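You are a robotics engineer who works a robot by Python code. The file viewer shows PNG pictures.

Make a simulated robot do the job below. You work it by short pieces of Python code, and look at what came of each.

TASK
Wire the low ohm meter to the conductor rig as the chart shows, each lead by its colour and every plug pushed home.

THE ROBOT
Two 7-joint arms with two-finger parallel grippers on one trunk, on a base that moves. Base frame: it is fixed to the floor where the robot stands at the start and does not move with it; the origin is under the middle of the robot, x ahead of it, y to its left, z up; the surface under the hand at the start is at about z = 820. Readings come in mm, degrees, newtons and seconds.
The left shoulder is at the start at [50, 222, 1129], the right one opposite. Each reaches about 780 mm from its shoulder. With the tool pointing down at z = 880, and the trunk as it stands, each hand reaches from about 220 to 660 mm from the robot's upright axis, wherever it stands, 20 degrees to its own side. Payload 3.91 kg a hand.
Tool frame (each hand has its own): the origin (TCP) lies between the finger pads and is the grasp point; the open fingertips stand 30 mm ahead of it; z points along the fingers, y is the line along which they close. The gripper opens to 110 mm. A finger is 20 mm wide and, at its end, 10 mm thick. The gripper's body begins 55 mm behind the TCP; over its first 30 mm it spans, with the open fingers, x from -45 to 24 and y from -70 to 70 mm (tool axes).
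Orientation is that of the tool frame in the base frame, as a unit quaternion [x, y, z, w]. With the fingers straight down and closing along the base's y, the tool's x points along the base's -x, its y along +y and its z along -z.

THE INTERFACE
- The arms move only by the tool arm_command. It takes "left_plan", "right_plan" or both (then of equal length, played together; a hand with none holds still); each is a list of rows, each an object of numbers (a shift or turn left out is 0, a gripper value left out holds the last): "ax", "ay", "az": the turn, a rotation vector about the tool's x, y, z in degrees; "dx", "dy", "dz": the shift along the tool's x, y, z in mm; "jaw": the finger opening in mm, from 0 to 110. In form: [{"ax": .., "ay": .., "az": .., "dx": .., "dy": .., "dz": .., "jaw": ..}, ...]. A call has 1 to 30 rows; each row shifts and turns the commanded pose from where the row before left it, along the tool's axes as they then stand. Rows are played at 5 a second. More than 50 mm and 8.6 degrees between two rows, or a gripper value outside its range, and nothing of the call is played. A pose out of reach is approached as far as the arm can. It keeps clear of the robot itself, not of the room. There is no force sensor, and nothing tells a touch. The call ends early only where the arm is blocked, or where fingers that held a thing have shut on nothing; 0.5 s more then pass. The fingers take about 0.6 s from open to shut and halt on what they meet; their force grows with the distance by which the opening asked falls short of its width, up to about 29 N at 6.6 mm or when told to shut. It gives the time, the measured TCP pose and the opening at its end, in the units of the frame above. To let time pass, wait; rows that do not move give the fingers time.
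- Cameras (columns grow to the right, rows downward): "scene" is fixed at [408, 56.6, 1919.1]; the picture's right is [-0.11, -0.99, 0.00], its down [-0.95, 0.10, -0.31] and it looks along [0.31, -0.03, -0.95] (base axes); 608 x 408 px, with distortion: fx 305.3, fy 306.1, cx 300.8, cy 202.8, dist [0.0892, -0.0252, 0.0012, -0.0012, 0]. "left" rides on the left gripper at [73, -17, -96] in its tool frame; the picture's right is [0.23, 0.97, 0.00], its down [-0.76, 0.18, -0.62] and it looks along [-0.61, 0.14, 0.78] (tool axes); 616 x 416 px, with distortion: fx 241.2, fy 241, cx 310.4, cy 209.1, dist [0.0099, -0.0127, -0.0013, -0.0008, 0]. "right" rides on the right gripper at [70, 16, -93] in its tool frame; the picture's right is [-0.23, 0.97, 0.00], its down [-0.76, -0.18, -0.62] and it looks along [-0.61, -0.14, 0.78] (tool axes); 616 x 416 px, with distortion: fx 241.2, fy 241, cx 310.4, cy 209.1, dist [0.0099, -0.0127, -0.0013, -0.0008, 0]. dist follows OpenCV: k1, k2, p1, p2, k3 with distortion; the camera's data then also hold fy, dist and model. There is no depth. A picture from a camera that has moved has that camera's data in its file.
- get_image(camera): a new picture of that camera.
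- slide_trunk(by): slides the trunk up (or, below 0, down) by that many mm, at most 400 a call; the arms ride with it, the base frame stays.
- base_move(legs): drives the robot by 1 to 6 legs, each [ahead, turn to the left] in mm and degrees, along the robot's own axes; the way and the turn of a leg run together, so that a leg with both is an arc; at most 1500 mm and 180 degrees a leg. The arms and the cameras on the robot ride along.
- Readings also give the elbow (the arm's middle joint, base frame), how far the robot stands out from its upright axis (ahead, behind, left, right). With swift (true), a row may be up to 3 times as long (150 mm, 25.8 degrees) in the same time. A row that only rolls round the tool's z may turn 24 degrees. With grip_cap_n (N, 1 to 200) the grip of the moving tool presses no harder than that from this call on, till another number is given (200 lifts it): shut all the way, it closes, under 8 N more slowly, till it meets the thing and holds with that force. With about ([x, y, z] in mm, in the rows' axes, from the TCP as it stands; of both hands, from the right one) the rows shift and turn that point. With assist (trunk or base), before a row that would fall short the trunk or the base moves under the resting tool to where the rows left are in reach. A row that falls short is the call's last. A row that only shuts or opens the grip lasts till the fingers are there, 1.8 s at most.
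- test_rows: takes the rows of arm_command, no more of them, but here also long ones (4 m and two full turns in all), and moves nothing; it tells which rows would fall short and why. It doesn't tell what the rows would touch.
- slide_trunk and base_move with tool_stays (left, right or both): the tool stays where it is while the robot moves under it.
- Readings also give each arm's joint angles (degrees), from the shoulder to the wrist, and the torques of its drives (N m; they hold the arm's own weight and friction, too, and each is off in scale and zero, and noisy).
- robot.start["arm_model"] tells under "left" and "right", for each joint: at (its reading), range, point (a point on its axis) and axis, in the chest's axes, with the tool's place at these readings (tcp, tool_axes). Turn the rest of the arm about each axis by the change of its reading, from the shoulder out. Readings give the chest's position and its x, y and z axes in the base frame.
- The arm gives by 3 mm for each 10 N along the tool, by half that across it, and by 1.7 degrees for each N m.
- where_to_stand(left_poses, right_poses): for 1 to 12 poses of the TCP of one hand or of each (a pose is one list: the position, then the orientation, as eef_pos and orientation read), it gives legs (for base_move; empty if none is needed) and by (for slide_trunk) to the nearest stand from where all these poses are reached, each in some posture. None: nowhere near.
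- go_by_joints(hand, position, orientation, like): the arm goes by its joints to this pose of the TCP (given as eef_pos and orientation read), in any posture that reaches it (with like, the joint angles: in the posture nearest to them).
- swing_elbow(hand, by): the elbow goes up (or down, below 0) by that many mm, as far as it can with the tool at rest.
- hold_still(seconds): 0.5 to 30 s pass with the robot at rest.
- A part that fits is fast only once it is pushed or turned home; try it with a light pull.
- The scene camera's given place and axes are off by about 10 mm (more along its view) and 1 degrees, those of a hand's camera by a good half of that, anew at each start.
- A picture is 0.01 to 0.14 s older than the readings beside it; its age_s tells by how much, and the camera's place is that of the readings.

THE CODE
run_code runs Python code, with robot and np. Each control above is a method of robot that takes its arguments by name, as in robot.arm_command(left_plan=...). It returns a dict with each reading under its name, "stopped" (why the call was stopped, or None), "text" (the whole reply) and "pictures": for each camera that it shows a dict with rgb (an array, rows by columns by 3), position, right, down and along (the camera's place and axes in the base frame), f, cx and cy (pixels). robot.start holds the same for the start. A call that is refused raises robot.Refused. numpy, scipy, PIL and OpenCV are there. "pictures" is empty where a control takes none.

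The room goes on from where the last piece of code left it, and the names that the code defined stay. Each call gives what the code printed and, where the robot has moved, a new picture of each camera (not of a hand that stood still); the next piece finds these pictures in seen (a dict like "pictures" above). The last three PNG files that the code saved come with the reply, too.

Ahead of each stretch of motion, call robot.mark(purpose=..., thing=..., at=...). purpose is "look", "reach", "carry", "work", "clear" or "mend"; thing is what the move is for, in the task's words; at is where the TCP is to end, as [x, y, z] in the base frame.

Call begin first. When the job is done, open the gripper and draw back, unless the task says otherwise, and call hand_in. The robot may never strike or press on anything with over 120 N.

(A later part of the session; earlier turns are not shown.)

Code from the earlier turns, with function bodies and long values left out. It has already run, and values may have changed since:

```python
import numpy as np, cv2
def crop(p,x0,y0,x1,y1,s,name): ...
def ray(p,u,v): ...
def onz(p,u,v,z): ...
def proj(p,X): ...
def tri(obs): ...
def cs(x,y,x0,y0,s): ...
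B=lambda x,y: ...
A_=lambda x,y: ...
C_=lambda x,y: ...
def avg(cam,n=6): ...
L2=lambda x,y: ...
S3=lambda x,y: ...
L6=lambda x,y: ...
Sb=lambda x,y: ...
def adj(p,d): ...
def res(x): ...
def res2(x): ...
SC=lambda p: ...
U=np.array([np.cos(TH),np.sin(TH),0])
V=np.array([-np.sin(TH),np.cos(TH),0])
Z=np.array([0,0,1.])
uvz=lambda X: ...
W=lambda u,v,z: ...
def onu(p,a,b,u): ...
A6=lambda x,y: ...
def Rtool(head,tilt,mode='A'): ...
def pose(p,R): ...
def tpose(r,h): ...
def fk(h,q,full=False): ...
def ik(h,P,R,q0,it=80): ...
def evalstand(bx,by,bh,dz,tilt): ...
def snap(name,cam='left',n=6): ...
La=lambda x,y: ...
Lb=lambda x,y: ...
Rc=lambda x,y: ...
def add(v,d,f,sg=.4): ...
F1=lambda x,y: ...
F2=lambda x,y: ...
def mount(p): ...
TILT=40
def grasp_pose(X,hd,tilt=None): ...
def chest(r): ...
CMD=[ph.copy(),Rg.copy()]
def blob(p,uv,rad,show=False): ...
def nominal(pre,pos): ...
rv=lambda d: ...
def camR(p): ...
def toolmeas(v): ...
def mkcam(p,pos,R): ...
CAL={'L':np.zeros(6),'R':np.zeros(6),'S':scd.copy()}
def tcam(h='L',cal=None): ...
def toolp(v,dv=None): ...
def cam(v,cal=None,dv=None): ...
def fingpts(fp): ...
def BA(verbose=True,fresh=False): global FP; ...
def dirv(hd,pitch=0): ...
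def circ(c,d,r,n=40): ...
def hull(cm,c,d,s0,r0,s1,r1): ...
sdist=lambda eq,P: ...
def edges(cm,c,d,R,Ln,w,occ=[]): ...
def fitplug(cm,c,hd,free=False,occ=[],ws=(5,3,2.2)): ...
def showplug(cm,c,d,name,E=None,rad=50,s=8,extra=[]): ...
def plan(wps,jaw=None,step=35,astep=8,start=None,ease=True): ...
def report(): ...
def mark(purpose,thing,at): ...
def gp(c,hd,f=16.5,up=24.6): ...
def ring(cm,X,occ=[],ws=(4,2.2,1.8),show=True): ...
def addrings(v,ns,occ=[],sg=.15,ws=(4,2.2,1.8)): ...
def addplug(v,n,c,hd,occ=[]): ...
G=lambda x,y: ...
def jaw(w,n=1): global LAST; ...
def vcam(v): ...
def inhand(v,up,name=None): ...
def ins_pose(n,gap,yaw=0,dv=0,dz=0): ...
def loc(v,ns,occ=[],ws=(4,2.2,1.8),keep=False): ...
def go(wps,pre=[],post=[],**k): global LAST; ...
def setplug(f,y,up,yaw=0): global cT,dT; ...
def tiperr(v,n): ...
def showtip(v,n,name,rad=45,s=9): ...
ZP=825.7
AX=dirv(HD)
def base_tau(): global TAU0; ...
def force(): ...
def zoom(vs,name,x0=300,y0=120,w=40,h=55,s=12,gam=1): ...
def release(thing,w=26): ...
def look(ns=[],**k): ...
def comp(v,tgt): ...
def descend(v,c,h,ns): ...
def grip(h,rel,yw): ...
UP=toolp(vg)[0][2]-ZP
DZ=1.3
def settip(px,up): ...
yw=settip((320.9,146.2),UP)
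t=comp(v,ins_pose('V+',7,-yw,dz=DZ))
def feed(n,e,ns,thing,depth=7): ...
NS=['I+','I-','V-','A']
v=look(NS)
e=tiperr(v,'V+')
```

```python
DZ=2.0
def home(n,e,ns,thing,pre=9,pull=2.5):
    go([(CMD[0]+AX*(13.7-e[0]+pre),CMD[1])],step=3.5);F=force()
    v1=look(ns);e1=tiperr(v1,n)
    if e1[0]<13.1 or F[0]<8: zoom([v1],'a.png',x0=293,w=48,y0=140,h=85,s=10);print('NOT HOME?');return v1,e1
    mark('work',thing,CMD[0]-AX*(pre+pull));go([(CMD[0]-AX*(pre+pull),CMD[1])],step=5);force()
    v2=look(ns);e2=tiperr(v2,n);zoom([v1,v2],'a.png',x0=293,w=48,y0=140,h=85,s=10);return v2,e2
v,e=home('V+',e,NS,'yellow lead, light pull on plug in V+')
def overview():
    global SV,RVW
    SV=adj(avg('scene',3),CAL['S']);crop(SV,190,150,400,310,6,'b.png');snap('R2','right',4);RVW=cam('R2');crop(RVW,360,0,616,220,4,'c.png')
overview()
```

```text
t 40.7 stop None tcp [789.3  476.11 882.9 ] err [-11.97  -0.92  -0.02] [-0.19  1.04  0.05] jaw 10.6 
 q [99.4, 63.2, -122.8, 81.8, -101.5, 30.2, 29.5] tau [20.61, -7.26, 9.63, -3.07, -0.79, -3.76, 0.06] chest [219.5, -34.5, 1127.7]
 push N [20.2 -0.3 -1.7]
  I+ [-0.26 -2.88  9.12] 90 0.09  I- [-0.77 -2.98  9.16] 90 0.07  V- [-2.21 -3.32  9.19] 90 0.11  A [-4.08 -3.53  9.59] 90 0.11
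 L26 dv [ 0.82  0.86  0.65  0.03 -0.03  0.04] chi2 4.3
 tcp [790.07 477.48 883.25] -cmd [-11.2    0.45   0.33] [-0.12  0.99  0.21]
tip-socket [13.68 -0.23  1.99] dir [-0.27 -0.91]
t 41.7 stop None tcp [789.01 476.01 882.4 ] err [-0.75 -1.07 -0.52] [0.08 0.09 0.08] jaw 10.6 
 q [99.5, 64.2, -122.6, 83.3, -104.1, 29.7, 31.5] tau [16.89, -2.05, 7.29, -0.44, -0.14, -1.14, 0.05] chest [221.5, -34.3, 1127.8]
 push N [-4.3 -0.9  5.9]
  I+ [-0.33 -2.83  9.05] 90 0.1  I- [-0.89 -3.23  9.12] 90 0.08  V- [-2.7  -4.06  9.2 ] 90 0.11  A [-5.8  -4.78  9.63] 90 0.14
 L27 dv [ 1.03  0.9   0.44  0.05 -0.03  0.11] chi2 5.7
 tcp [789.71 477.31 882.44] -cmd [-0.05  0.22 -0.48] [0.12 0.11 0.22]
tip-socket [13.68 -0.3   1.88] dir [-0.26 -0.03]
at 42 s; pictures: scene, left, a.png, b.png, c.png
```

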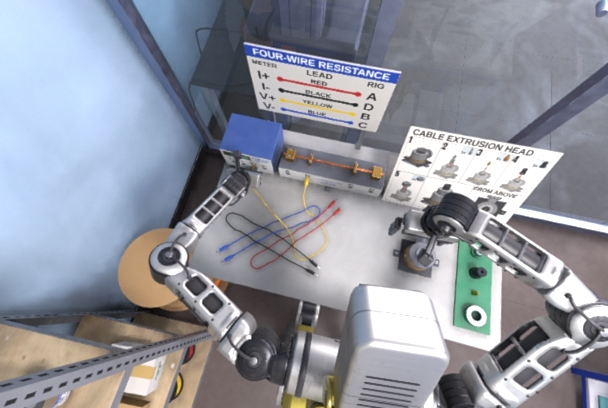

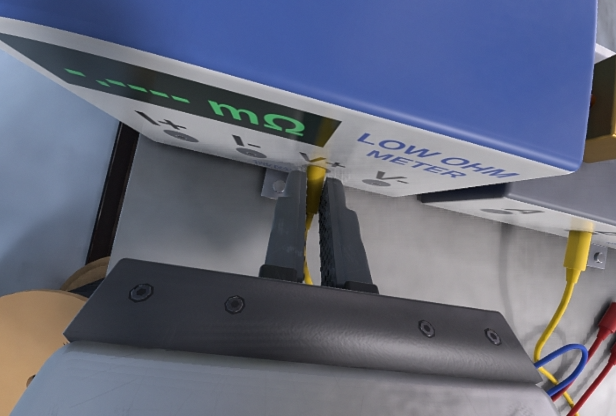

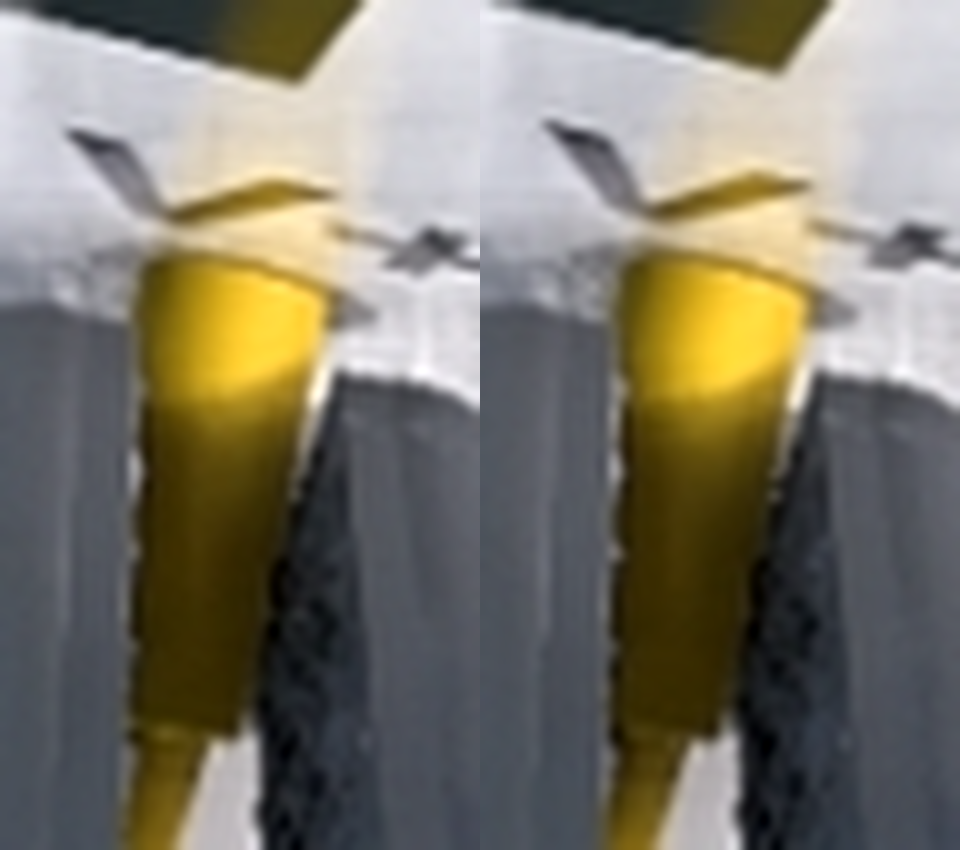

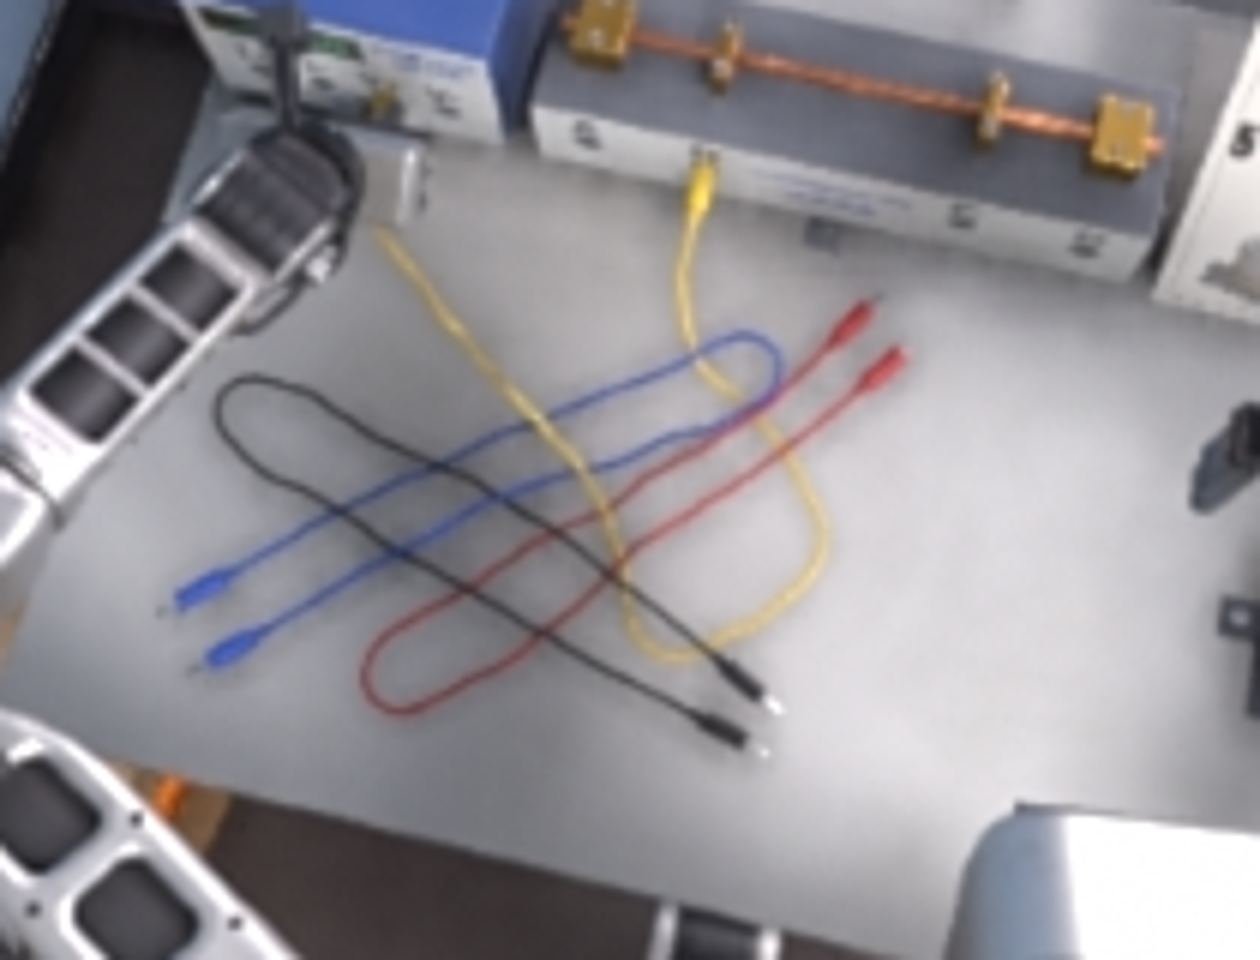

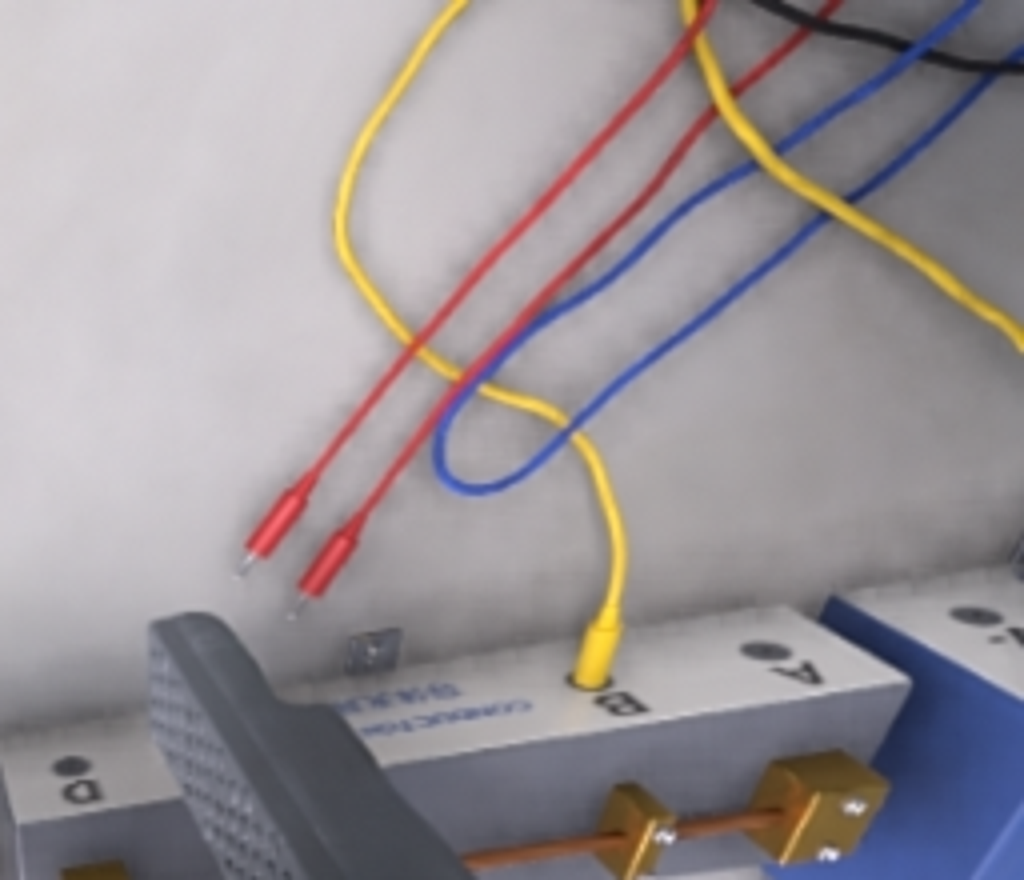

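```python
Rv4=lambda x,y:cs(x,y,360,0,4);Sv6=lambda x,y:cs(x,y,190,150,6)
cr1,hr1,_=fitplug(RVW,onz(RVW,*Rv4(328,567),ZP),-50,ws=(3,2));cr2,hr2,_=fitplug(RVW,onz(RVW,*Rv4(278,524),ZP),-50,ws=(3,2))
print('side gap',(cr2-cr1)@np.cross(Z,dirv(hr1)))
release('yellow lead, plug in V+',22)
pg,Rg=gp(cr1,hr1,17.3,22.7);mark('reach','red lead, first plug',pg)
t=comp(v,(pg+Z*30,Rg)) if False else (pg+Z*30+U*1.3,Rg)
go([(W(765,430,920),Rtool(-23,TILT,'B')),(W(750,240,920),Rtool(-43,TILT,'B')),t],step=40)
v=look(['A','B','C','D'][2:]+['A'])
c,h,E=fitplug(cam(v),cr1,hr1,False,ws=(6,4,2.5,2));showplug(cam(v),c,dirv(h),'a.png',E)
```

```text
fit uv [753.92 162.98 825.7 ] hd -49.65 R,L [ 5.99 28.  ] n 58 med 0.05
fit uv [729.78 138.48 825.7 ] hd -54.78 R,L [ 5.99 28.  ] n 60 med 0.06
side gap -33.38724180732251
t 43.2 stop None tcp [777.34 476.43 906.2 ] err [-2.42 -0.7   1.28] [0.08 0.09 0.08] jaw 21.3 
 q [102.7, 67.7, -121.6, 87.9, -105.0, 33.7, 31.3] tau [15.05, -2.66, 6.53, -0.88, -0.11, -0.6, 0.01] chest [220.9, -34.7, 1128.8]
t 45.7 stop None tcp [739.39 171.99 877.7 ] err [-0.95  0.19 -0.7 ] [-0.06  0.06  0.04] jaw 21.3 
 q [93.1, 43.6, -114.7, 106.2, -127.8, 37.1, 52.8] tau [17.89, -0.87, 6.23, -0.13, -0.22, -0.56, 0.02] chest [221.0, -35.1, 1129.9]
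  C [-0.43 -1.77  9.14] 90 0.06  D [-1.47 -2.14  9.11] 90 0.09
 L28 dv [ 0.45 -0.54  0.36 -0.04 -0.01  0.07] chi2 2.0
 tcp [738.71 171.32 877.4 ] -cmd [-1.63 -0.48 -1.  ] [-0.01  0.09  0.15]
fit uv [754.87 163.94 825.7 ] hd -49.24 R,L [ 6. 28.] n 113 med 0.14
a.png origin 254 135 scale 8
at 46 s; pictures: scene, left, a.png
```

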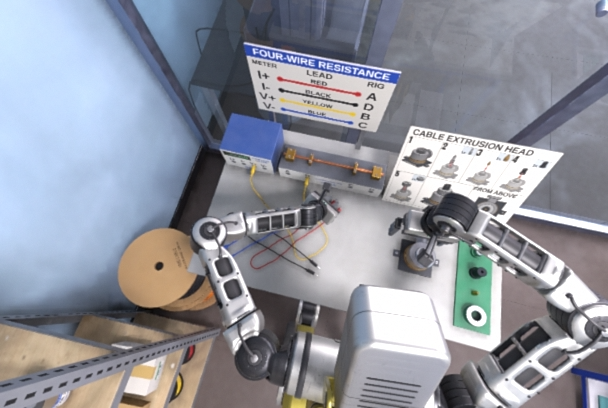

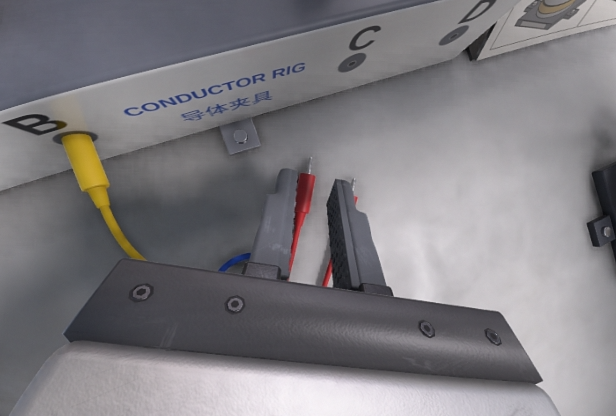

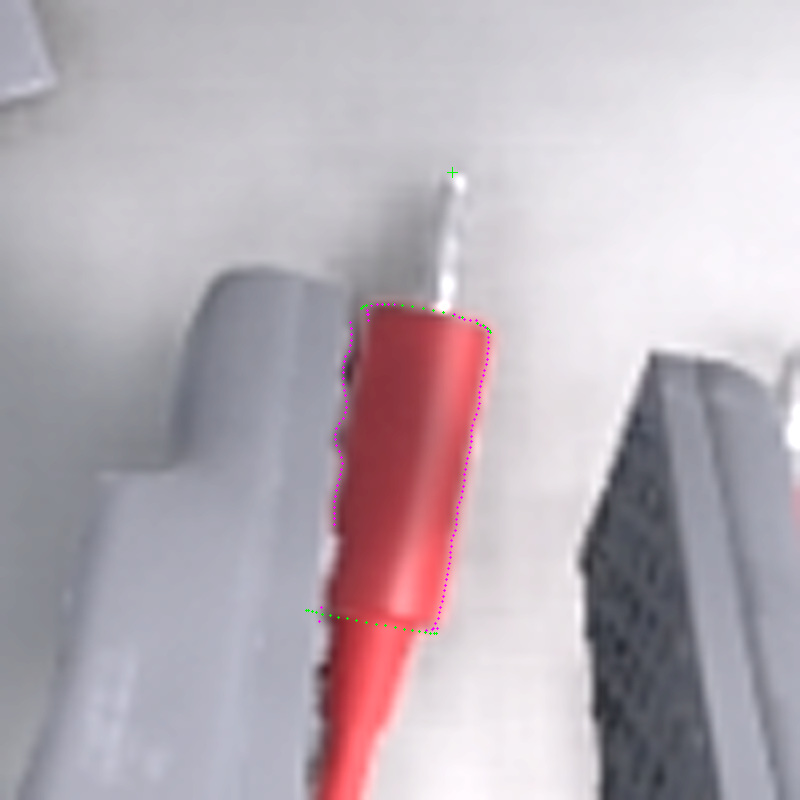

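```python
NS=['C','D']
v,c,h,rel,yw=descend(v,c,h,NS)
assert abs(rel[1])<2 and abs(rel[2]+22.8)<.7
grip(h,rel,yw);vg=look(NS);UP=toolp(vg)[0][2]-ZP;cT,dT=inhand(vg,UP,'a.png');zoom([v,vg],'b.png',y0=135,h=90,s=10)
```

```text
t 46.9 stop None tcp [741.19 171.98 850.7 ] err [-0.36 -1.16  1.3 ] [-0.02  0.25 -0.33] jaw 21.3 
 q [88.5, 43.0, -114.2, 103.8, -132.4, 35.3, 54.3] tau [16.46, -0.9, 6.36, -0.28, -0.34, -0.47, 0.05] chest [221.0, -35.2, 1129.9]
  C [-0.66  0.43  9.07] 90 0.07  D [-0.98  0.52  9.24] 35 0.04
 L29 dv [ 0.35  0.27 -0.74  0.08  0.    0.01] chi2 2.1
 tcp [739.83 172.65 848.85] -cmd [-1.72 -0.48 -0.56] [ 0.11  0.28 -0.28]
fit uv [754.96 163.63 825.7 ] hd -49.23 R,L [ 6.   27.53] n 151 med 0.13
rel [ 17.71  -0.05 -23.08] yaw 0.45301144197302295
t 47.5 stop None tcp [741.26 171.79 850.8 ] err [-0.29 -1.35  1.4 ] [0.06 0.07 0.11] jaw 10.8 
 q [88.2, 42.9, -113.8, 103.9, -133.0, 35.9, 55.1] tau [16.82, -0.27, 6.04, 0.22, -0.23, -0.41, 0.06] chest [221.0, -35.2, 1129.9]
  C [-0.33  2.08  8.97] 90 0.09  D [0.05 2.16 9.16] 40 0.06
 L30 dv [-0.15  0.85 -1.29  0.09  0.02  0.01] chi2 5.6
 tcp [739.88 172.35 848.95] -cmd [-1.67 -0.79 -0.46] [0.06 0.16 0.21]
fit uv [ 16.61   5.7  -23.25] hd 2.05 R,L [ 5.99 28.  ] n 82 med 0.33
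a.png origin 268 135 scale 9
inhand [ 17.56  -0.01 -23.25] 2.05
at 48 s; pictures: scene, left, a.png, b.png
```

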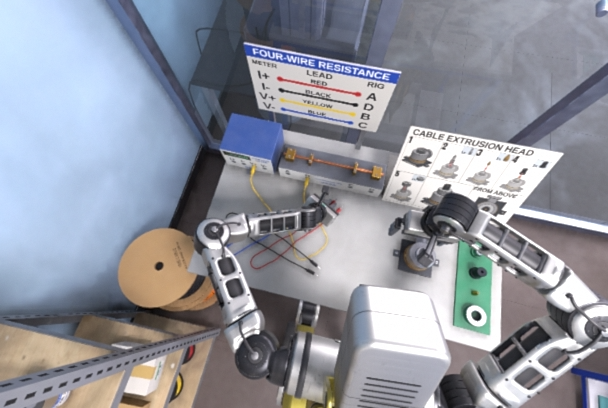

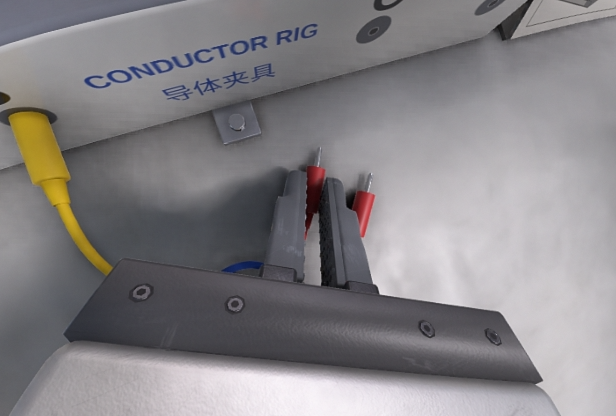

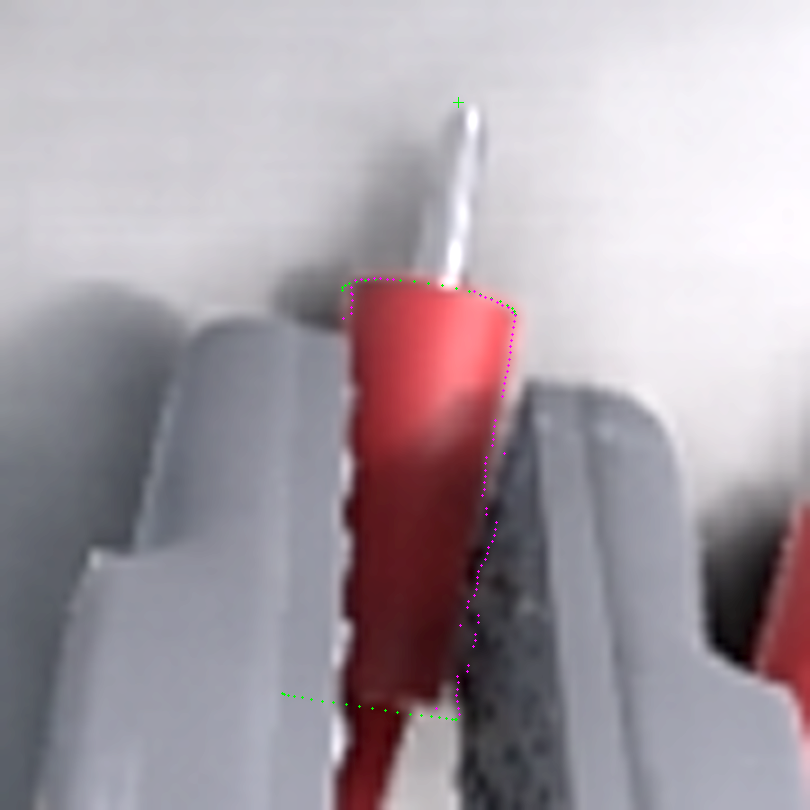

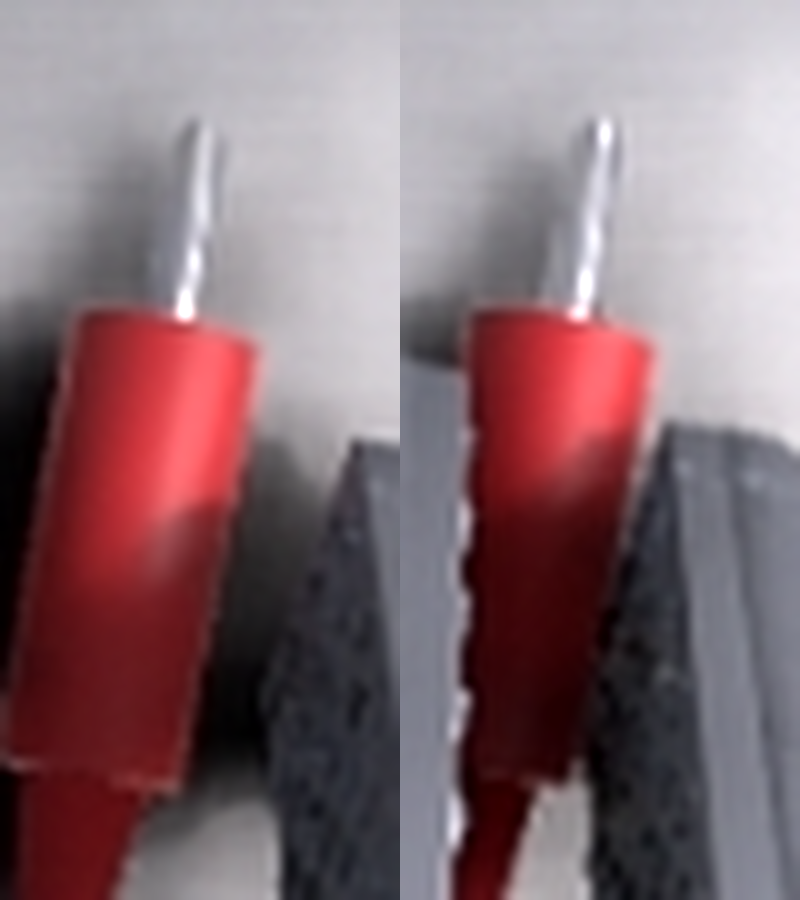

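```python
UP=23.0;yw=settip((319.7,146.1),UP)
t=comp(vg,ins_pose('A',7,-yw,dz=DZ));mark('carry','red lead, first plug to rig socket A',t[0])
p0=CMD[0].copy();R0=CMD[1].copy()
def lift_rows(d=(2,4)):
    rows=[dict(zip(('dx','dy','dz'),map(float,CMD[1].T@Z*a))) for a in d];CMD[0]=CMD[0]+Z*sum(d);return rows
go([(p0+Z*38+V*8,R0),(W(742,225,906),Rtool(-35,TILT,'B')),(W(748,305,906),Rtool(-21,TILT,'B')),(W(757,340,890),Rtool(-19,TILT,'B')),t],pre=lift_rows(),step=15,astep=5)
NS=['I-','V-','A','C']
v=look(NS);e=tiperr(v,'A');showtip(v,'A','a.png',55,8);zoom([vg,v],'b.png',y0=120,h=100,s=10)
```

```text
tip [ 45.54   0.2  -23.  ] yaw -0.08154832830591234
t 51.8 stop None tcp [769.52 348.94 883.2 ] err [-0.64  0.48  0.05] [ 0.09 -0.16  0.28] jaw 10.8 
 q [93.2, 59.0, -113.8, 101.5, -131.1, 43.5, 63.9] tau [16.05, -1.05, 6.55, -0.26, -0.37, -0.27, 0.05] chest [221.1, -35.2, 1129.8]
  I- [-1.79  2.1   8.8 ] 65 0.07  V- [-0.58  2.    8.93] 90 0.06  A [0.33 2.   9.06] 90 0.08  C [2.17 1.88 9.23] 44 0.06
 L31 dv [-0.61 -0.03 -0.4   0.08 -0.01  0.04] chi2 2.6
 tcp [768.   348.06 882.64] -cmd [-2.16 -0.4  -0.51] [ 0.14 -0.03  0.43]
tip-socket [-7.42  0.6   2.09] dir [-0.05  0.19]
a.png origin 258 125 scale 8
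at 52 s; pictures: scene, left, a.png, b.png
```

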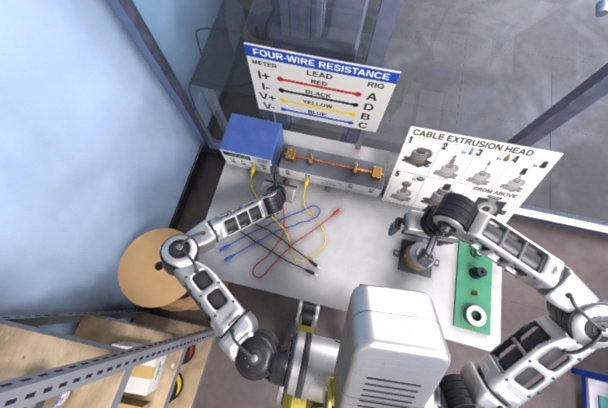

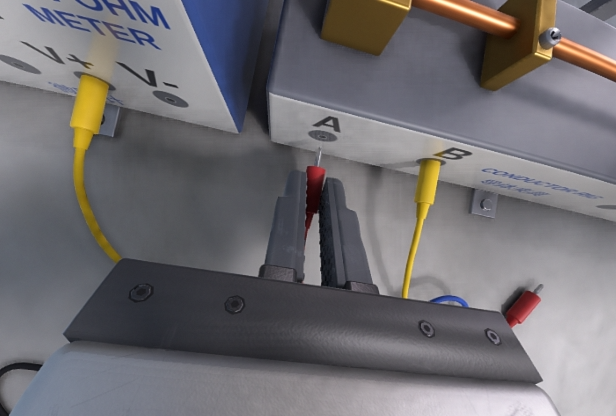

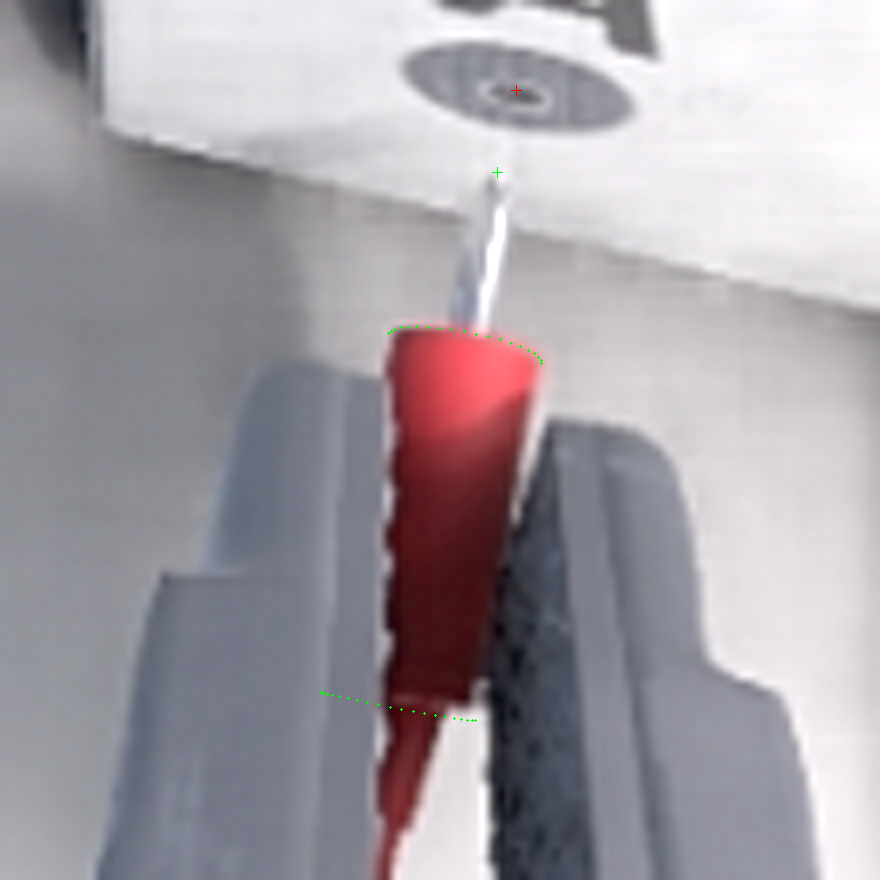

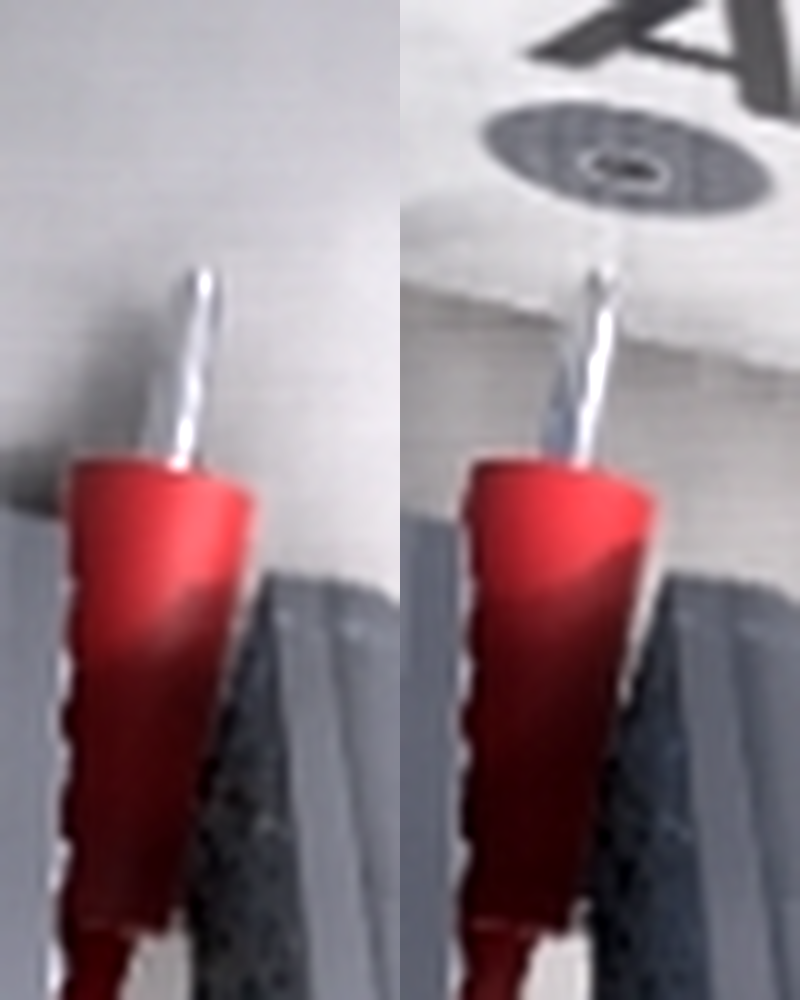

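```python
NS=['I-','V-','C']
v,e,F=feed('A',e,NS,'red lead, push plug home in A',6)
if e[0]>3:
    v,e=home('A',e,NS,'red lead, light pull on plug in A',10,3);overview()
```

```text
t 53.4 stop None tcp [780.38 347.82 884.1 ] err [-3.2   0.01  1.04] [0.03 0.04 0.02] jaw 10.8 
 q [93.2, 57.3, -113.5, 98.4, -128.7, 42.6, 61.6] tau [17.63, -2.54, 6.91, -0.82, -0.45, -0.83, -0.01] chest [220.6, -35.0, 1129.8]
 push N [ 4.1 -1.5 -1.3]
  I- [-2.58  0.94  8.79] 59 0.07  V- [-1.42  0.96  8.92] 90 0.08  C [1.08 0.82 9.26] 44 0.08
 L32 dv [-0.27  0.61  0.66  0.12 -0.05  0.04] chi2 3.1
 tcp [779.17 347.89 884.1 ] -cmd [-4.41  0.09  1.04] [0.17 0.07 0.09]
tip-socket [3.71 0.18 3.47] dir [-0.38  0.08]
a.png origin 263 130 scale 8
t 55.1 stop None tcp [789.88 349.08 885.  ] err [-13.69   1.37   1.94] [0.17 1.43 0.02] jaw 10.6 
 q [94.7, 54.4, -115.2, 94.3, -123.8, 41.7, 58.7] tau [22.52, -4.99, 9.68, -3.69, -1.75, -3.06, -0.01] chest [218.5, -34.4, 1129.6]
 push N [23.1 -4.3 -4.3]
  I- [-0.37 -0.65  8.41] 48 0.09  V- [ 0.6  -0.31  9.04] 90 0.1  C [-2.58 -2.66  9.74] 36 0.11
 L33 dv [-0.52 -1.33  1.43  0.23 -0.1   0.1 ] chi2 16.6
 tcp [790.26 346.75 885.15] -cmd [-13.32  -0.96   2.09] [0.44 1.4  0.2 ]
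tip-socket [14.25 -0.77  3.47] dir [-0.28 -1.24]
t 56.2 stop None tcp [790.03 347.44 883.1 ] err [-0.55 -0.33  0.04] [0.14 0.06 0.05] jaw 10.4 
 q [94.1, 55.6, -114.7, 96.0, -127.2, 41.6, 60.9] tau [17.14, -1.41, 7.22, 0.18, -0.36, -0.77, 0.06] chest [223.3, -33.8, 1129.1]
 push N [ 0.1 -1.5  1.4]
  I- [-1.1  -0.63  8.55] 51 0.06  V- [-0.4  -0.64  9.02] 90 0.09  C [-1.72 -1.84  9.38] 36 0.11
 L34 dv [-0.09 -0.04  1.31  0.1  -0.06  0.06] chi2 5.1
 tcp [789.67 347.28 883.58] -cmd [-0.91 -0.48  0.51] [0.32 0.05 0.09]
tip-socket [14.21 -0.38  2.96] dir [-0.39  0.1 ]
at 56 s; pictures: scene, left, a.png, b.png, c.png
```

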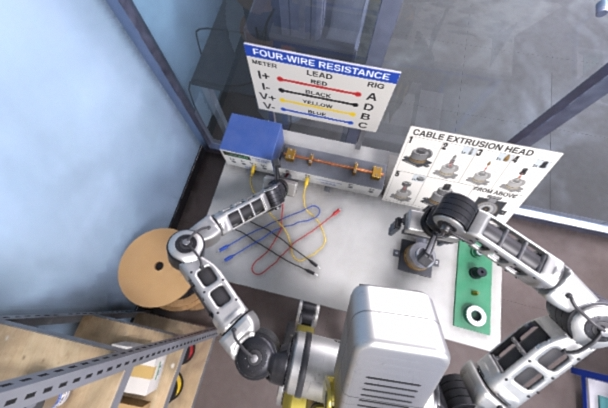

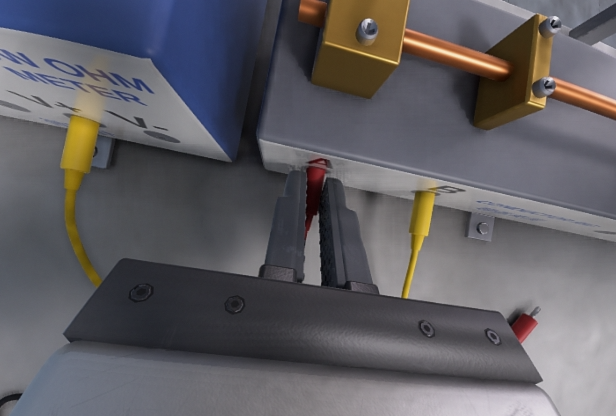

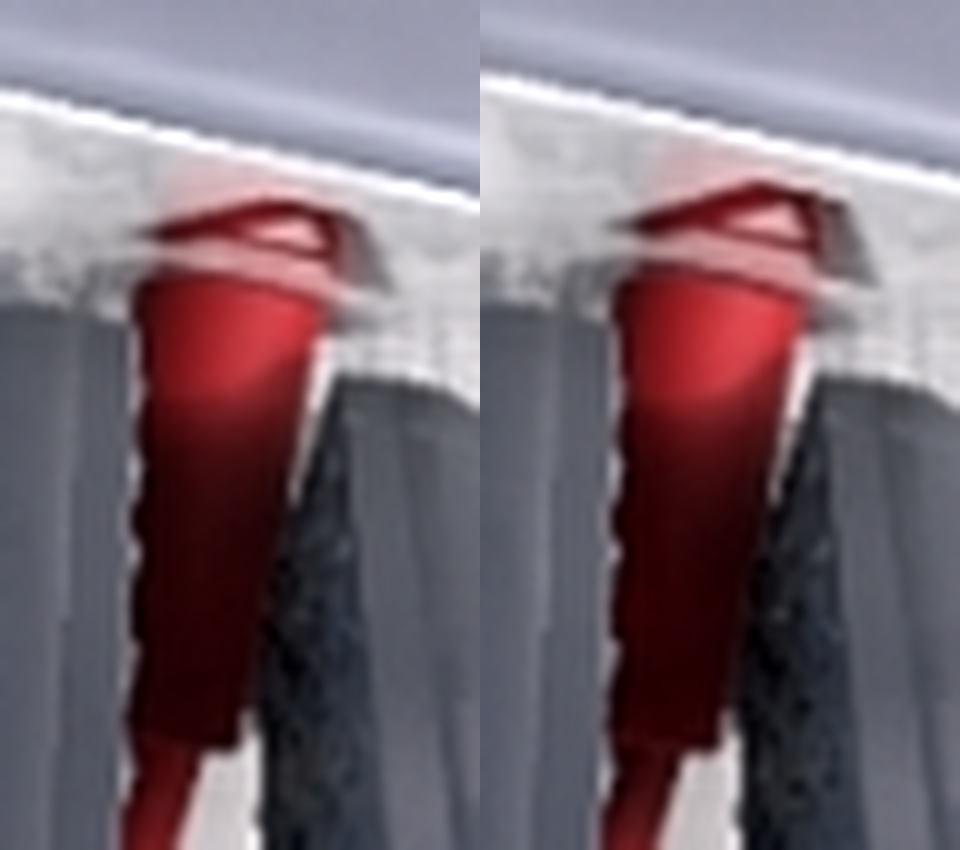

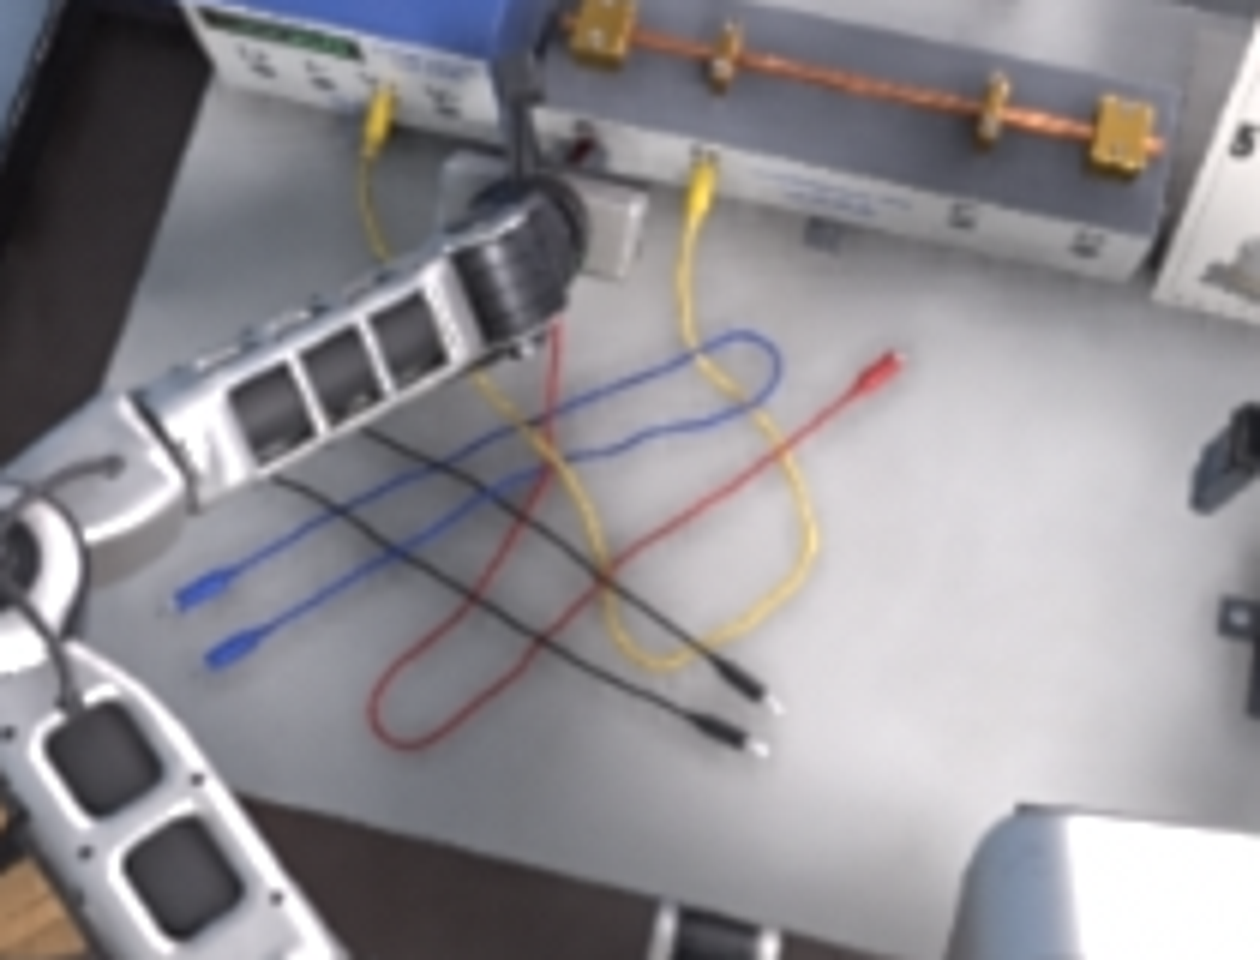

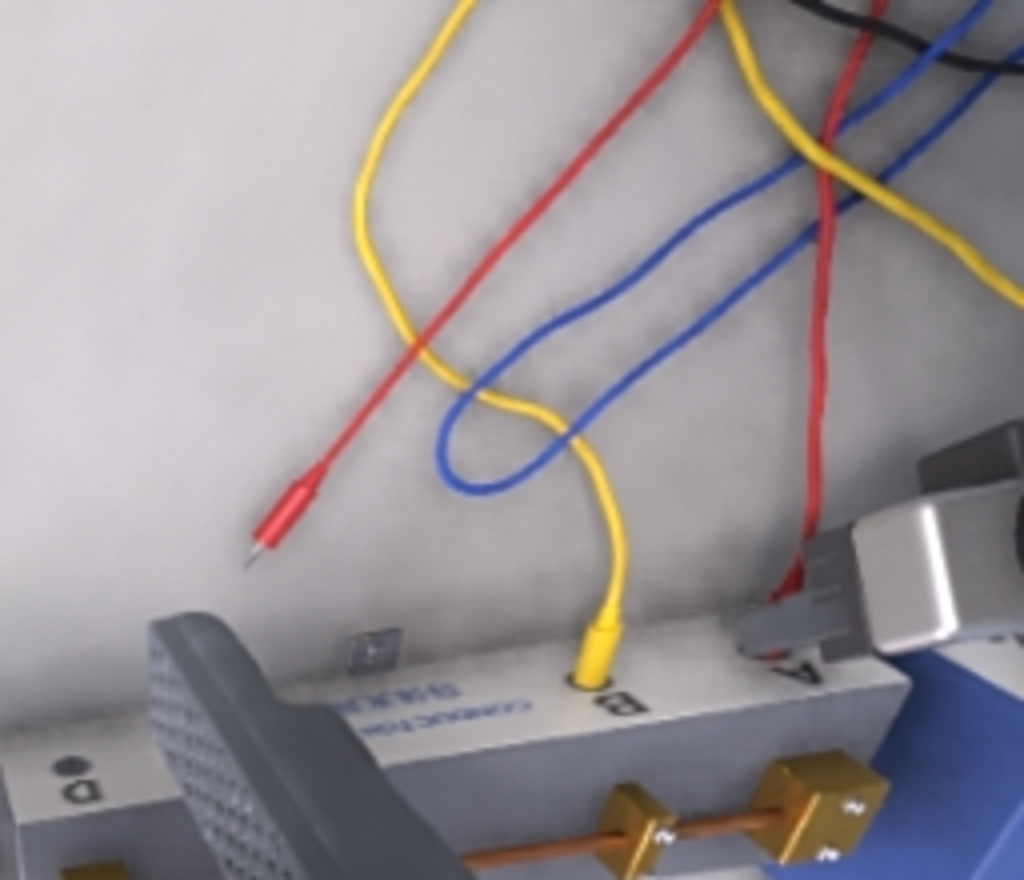

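```python
DZ=2.3
cr2,hr2,_=fitplug(RVW,onz(RVW,*Rv4(286,512),ZP),-55,ws=(3,2));cr2=cr2+W(1,.8,0)
release('red lead, plug in A',26)
pg,Rg=gp(cr2,hr2,17.3,22.7);mark('reach','red lead, second plug',pg)
go([(W(765,305,918),Rtool(-25,TILT,'B')),(W(730,205,915),Rtool(-48,TILT,'B')),(pg+Z*30+U*1.5,Rg)],step=40)
NS=['C','D'];v=look(NS)
c,h,E=fitplug(cam(v),cr2,hr2,False,ws=(6,4,2.5,2));showplug(cam(v),c,dirv(h),'a.png',E)
assert np.linalg.norm(c-cr2)<4 and abs(h-hr2)<4
v,c,h,rel,yw=descend(v,c,h,NS)
assert abs(rel[1])<2 and abs(rel[2]+22.8)<.7
grip(h,rel,yw);vg=look(NS);UP=toolp(vg)[0][2]-ZP;cT,dT=inhand(vg,UP,'a.png');zoom([v,vg],'b.png',y0=135,h=90,s=10)
```

```text
fit uv [726.32 141.63 825.7 ] hd -56.56 R,L [ 5.98 28.  ] n 61 med 0.09
t 57.5 stop None tcp [779.65 348.41 906.9 ] err [-0.93  0.59  1.84] [0.14 0.06 0.05] jaw 25.8 
 q [96.7, 58.1, -113.6, 100.1, -125.5, 44.8, 59.6] tau [16.35, -1.44, 6.42, -0.58, -0.26, -0.3, 0.0] chest [221.0, -34.5, 1130.1]
t 59.4 stop None tcp [714.29 151.19 879.5 ] err [-0.82 -1.79  1.1 ] [0.18 0.05 0.26] jaw 25.8 
 q [92.8, 44.1, -114.4, 110.4, -127.6, 36.2, 48.9] tau [16.03, -0.08, 6.22, 0.05, -0.31, -0.6, 0.05] chest [221.5, -34.6, 1130.5]
  C [0.29 1.08 9.06] 90 0.07
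 L35 dv [-0.44  0.15 -0.3   0.01  0.02 -0.01] chi2 0.7
 tcp [712.98 151.43 878.81] -cmd [-2.13 -1.55  0.41] [0.16 0.04 0.32]
fit uv [726.18 142.43 825.7 ] hd -56.1 R,L [ 5.98 27.99] n 128 med 0.11
a.png origin 255 138 scale 8
t 60.7 stop None tcp [712.85 152.91 850.5 ] err [-1.66 -1.5   2.51] [ 0.11 -0.03  0.02] jaw 25.8 
 q [88.6, 43.5, -115.0, 108.2, -133.1, 34.0, 51.4] tau [14.67, 0.4, 5.8, -0.01, -0.31, -0.39, 0.06] chest [221.4, -34.6, 1130.2]
 tcp [713.4  152.86 849.34] -cmd [-1.11 -1.55  1.34] [ 0.13 -0.    0.07]
fit uv [727.26 141.26 825.7 ] hd -55.83 R,L [ 6.04 27.72] n 152 med 0.11
rel [ 18.04  -0.81 -23.65] yaw 0.5238790242814034
Traceback (most recent call last):
  File "code44", line 10, in <module>
    assert abs(rel[1])<2 and abs(rel[2]+22.8)<.7
           ^^^^^^^^^^^^^^^^^^^^^^^^^^^^^^^^^^^^^
AssertionError
at 61 s; pictures: scene, left, a.png
```

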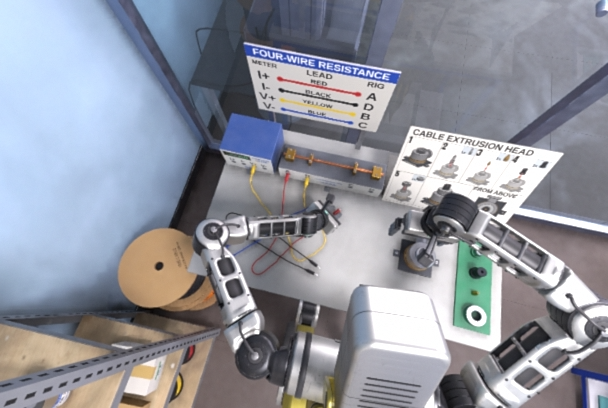

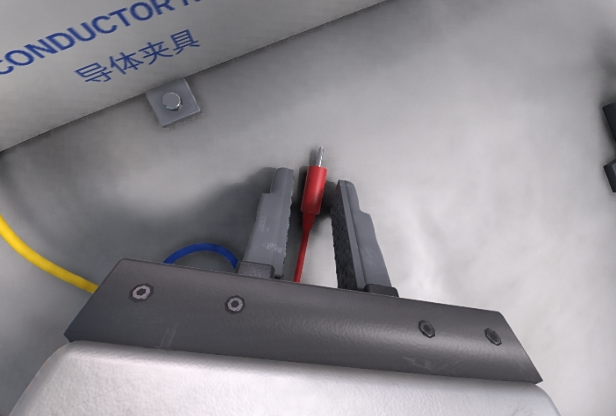

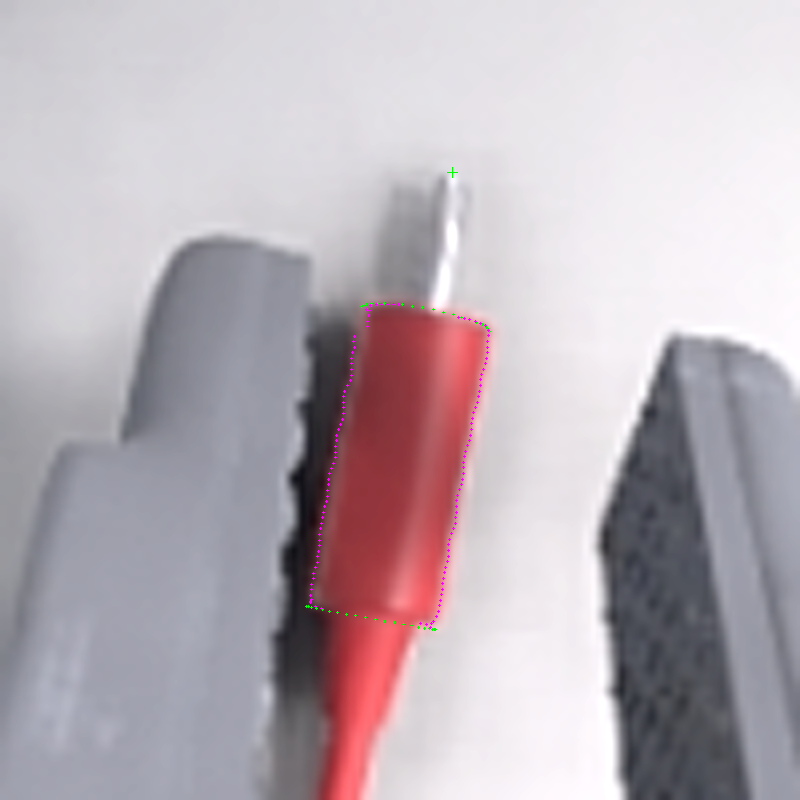

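```python
grip(h,rel,yw);vg=look([]);UP=22.85;cT,dT=inhand(vg,UP,'a.png');zoom([v,vg],'b.png',y0=135,h=90,s=10)
```

```text
t 61.4 stop None tcp [710.19 153.58 850.5 ] err [-3.68  0.03  2.51] [-0.   -0.15  0.15] jaw 10.3 
 q [88.0, 43.7, -114.4, 108.7, -134.4, 34.7, 52.6] tau [15.35, -0.65, 4.99, -0.2, -0.11, -0.17, 0.0] chest [221.2, -34.4, 1130.2]
 tcp [710.52 153.43 848.95] -cmd [-3.35 -0.13  0.95] [ 0.01 -0.13  0.17]
fit uv [ 17.65   5.85 -22.85] hd 3.21 R,L [ 5.98 28.  ] n 85 med 0.36
a.png origin 268 134 scale 9
inhand [ 18.6   -0.21 -22.85] 3.21
at 61 s; pictures: scene, left, a.png, b.png
```

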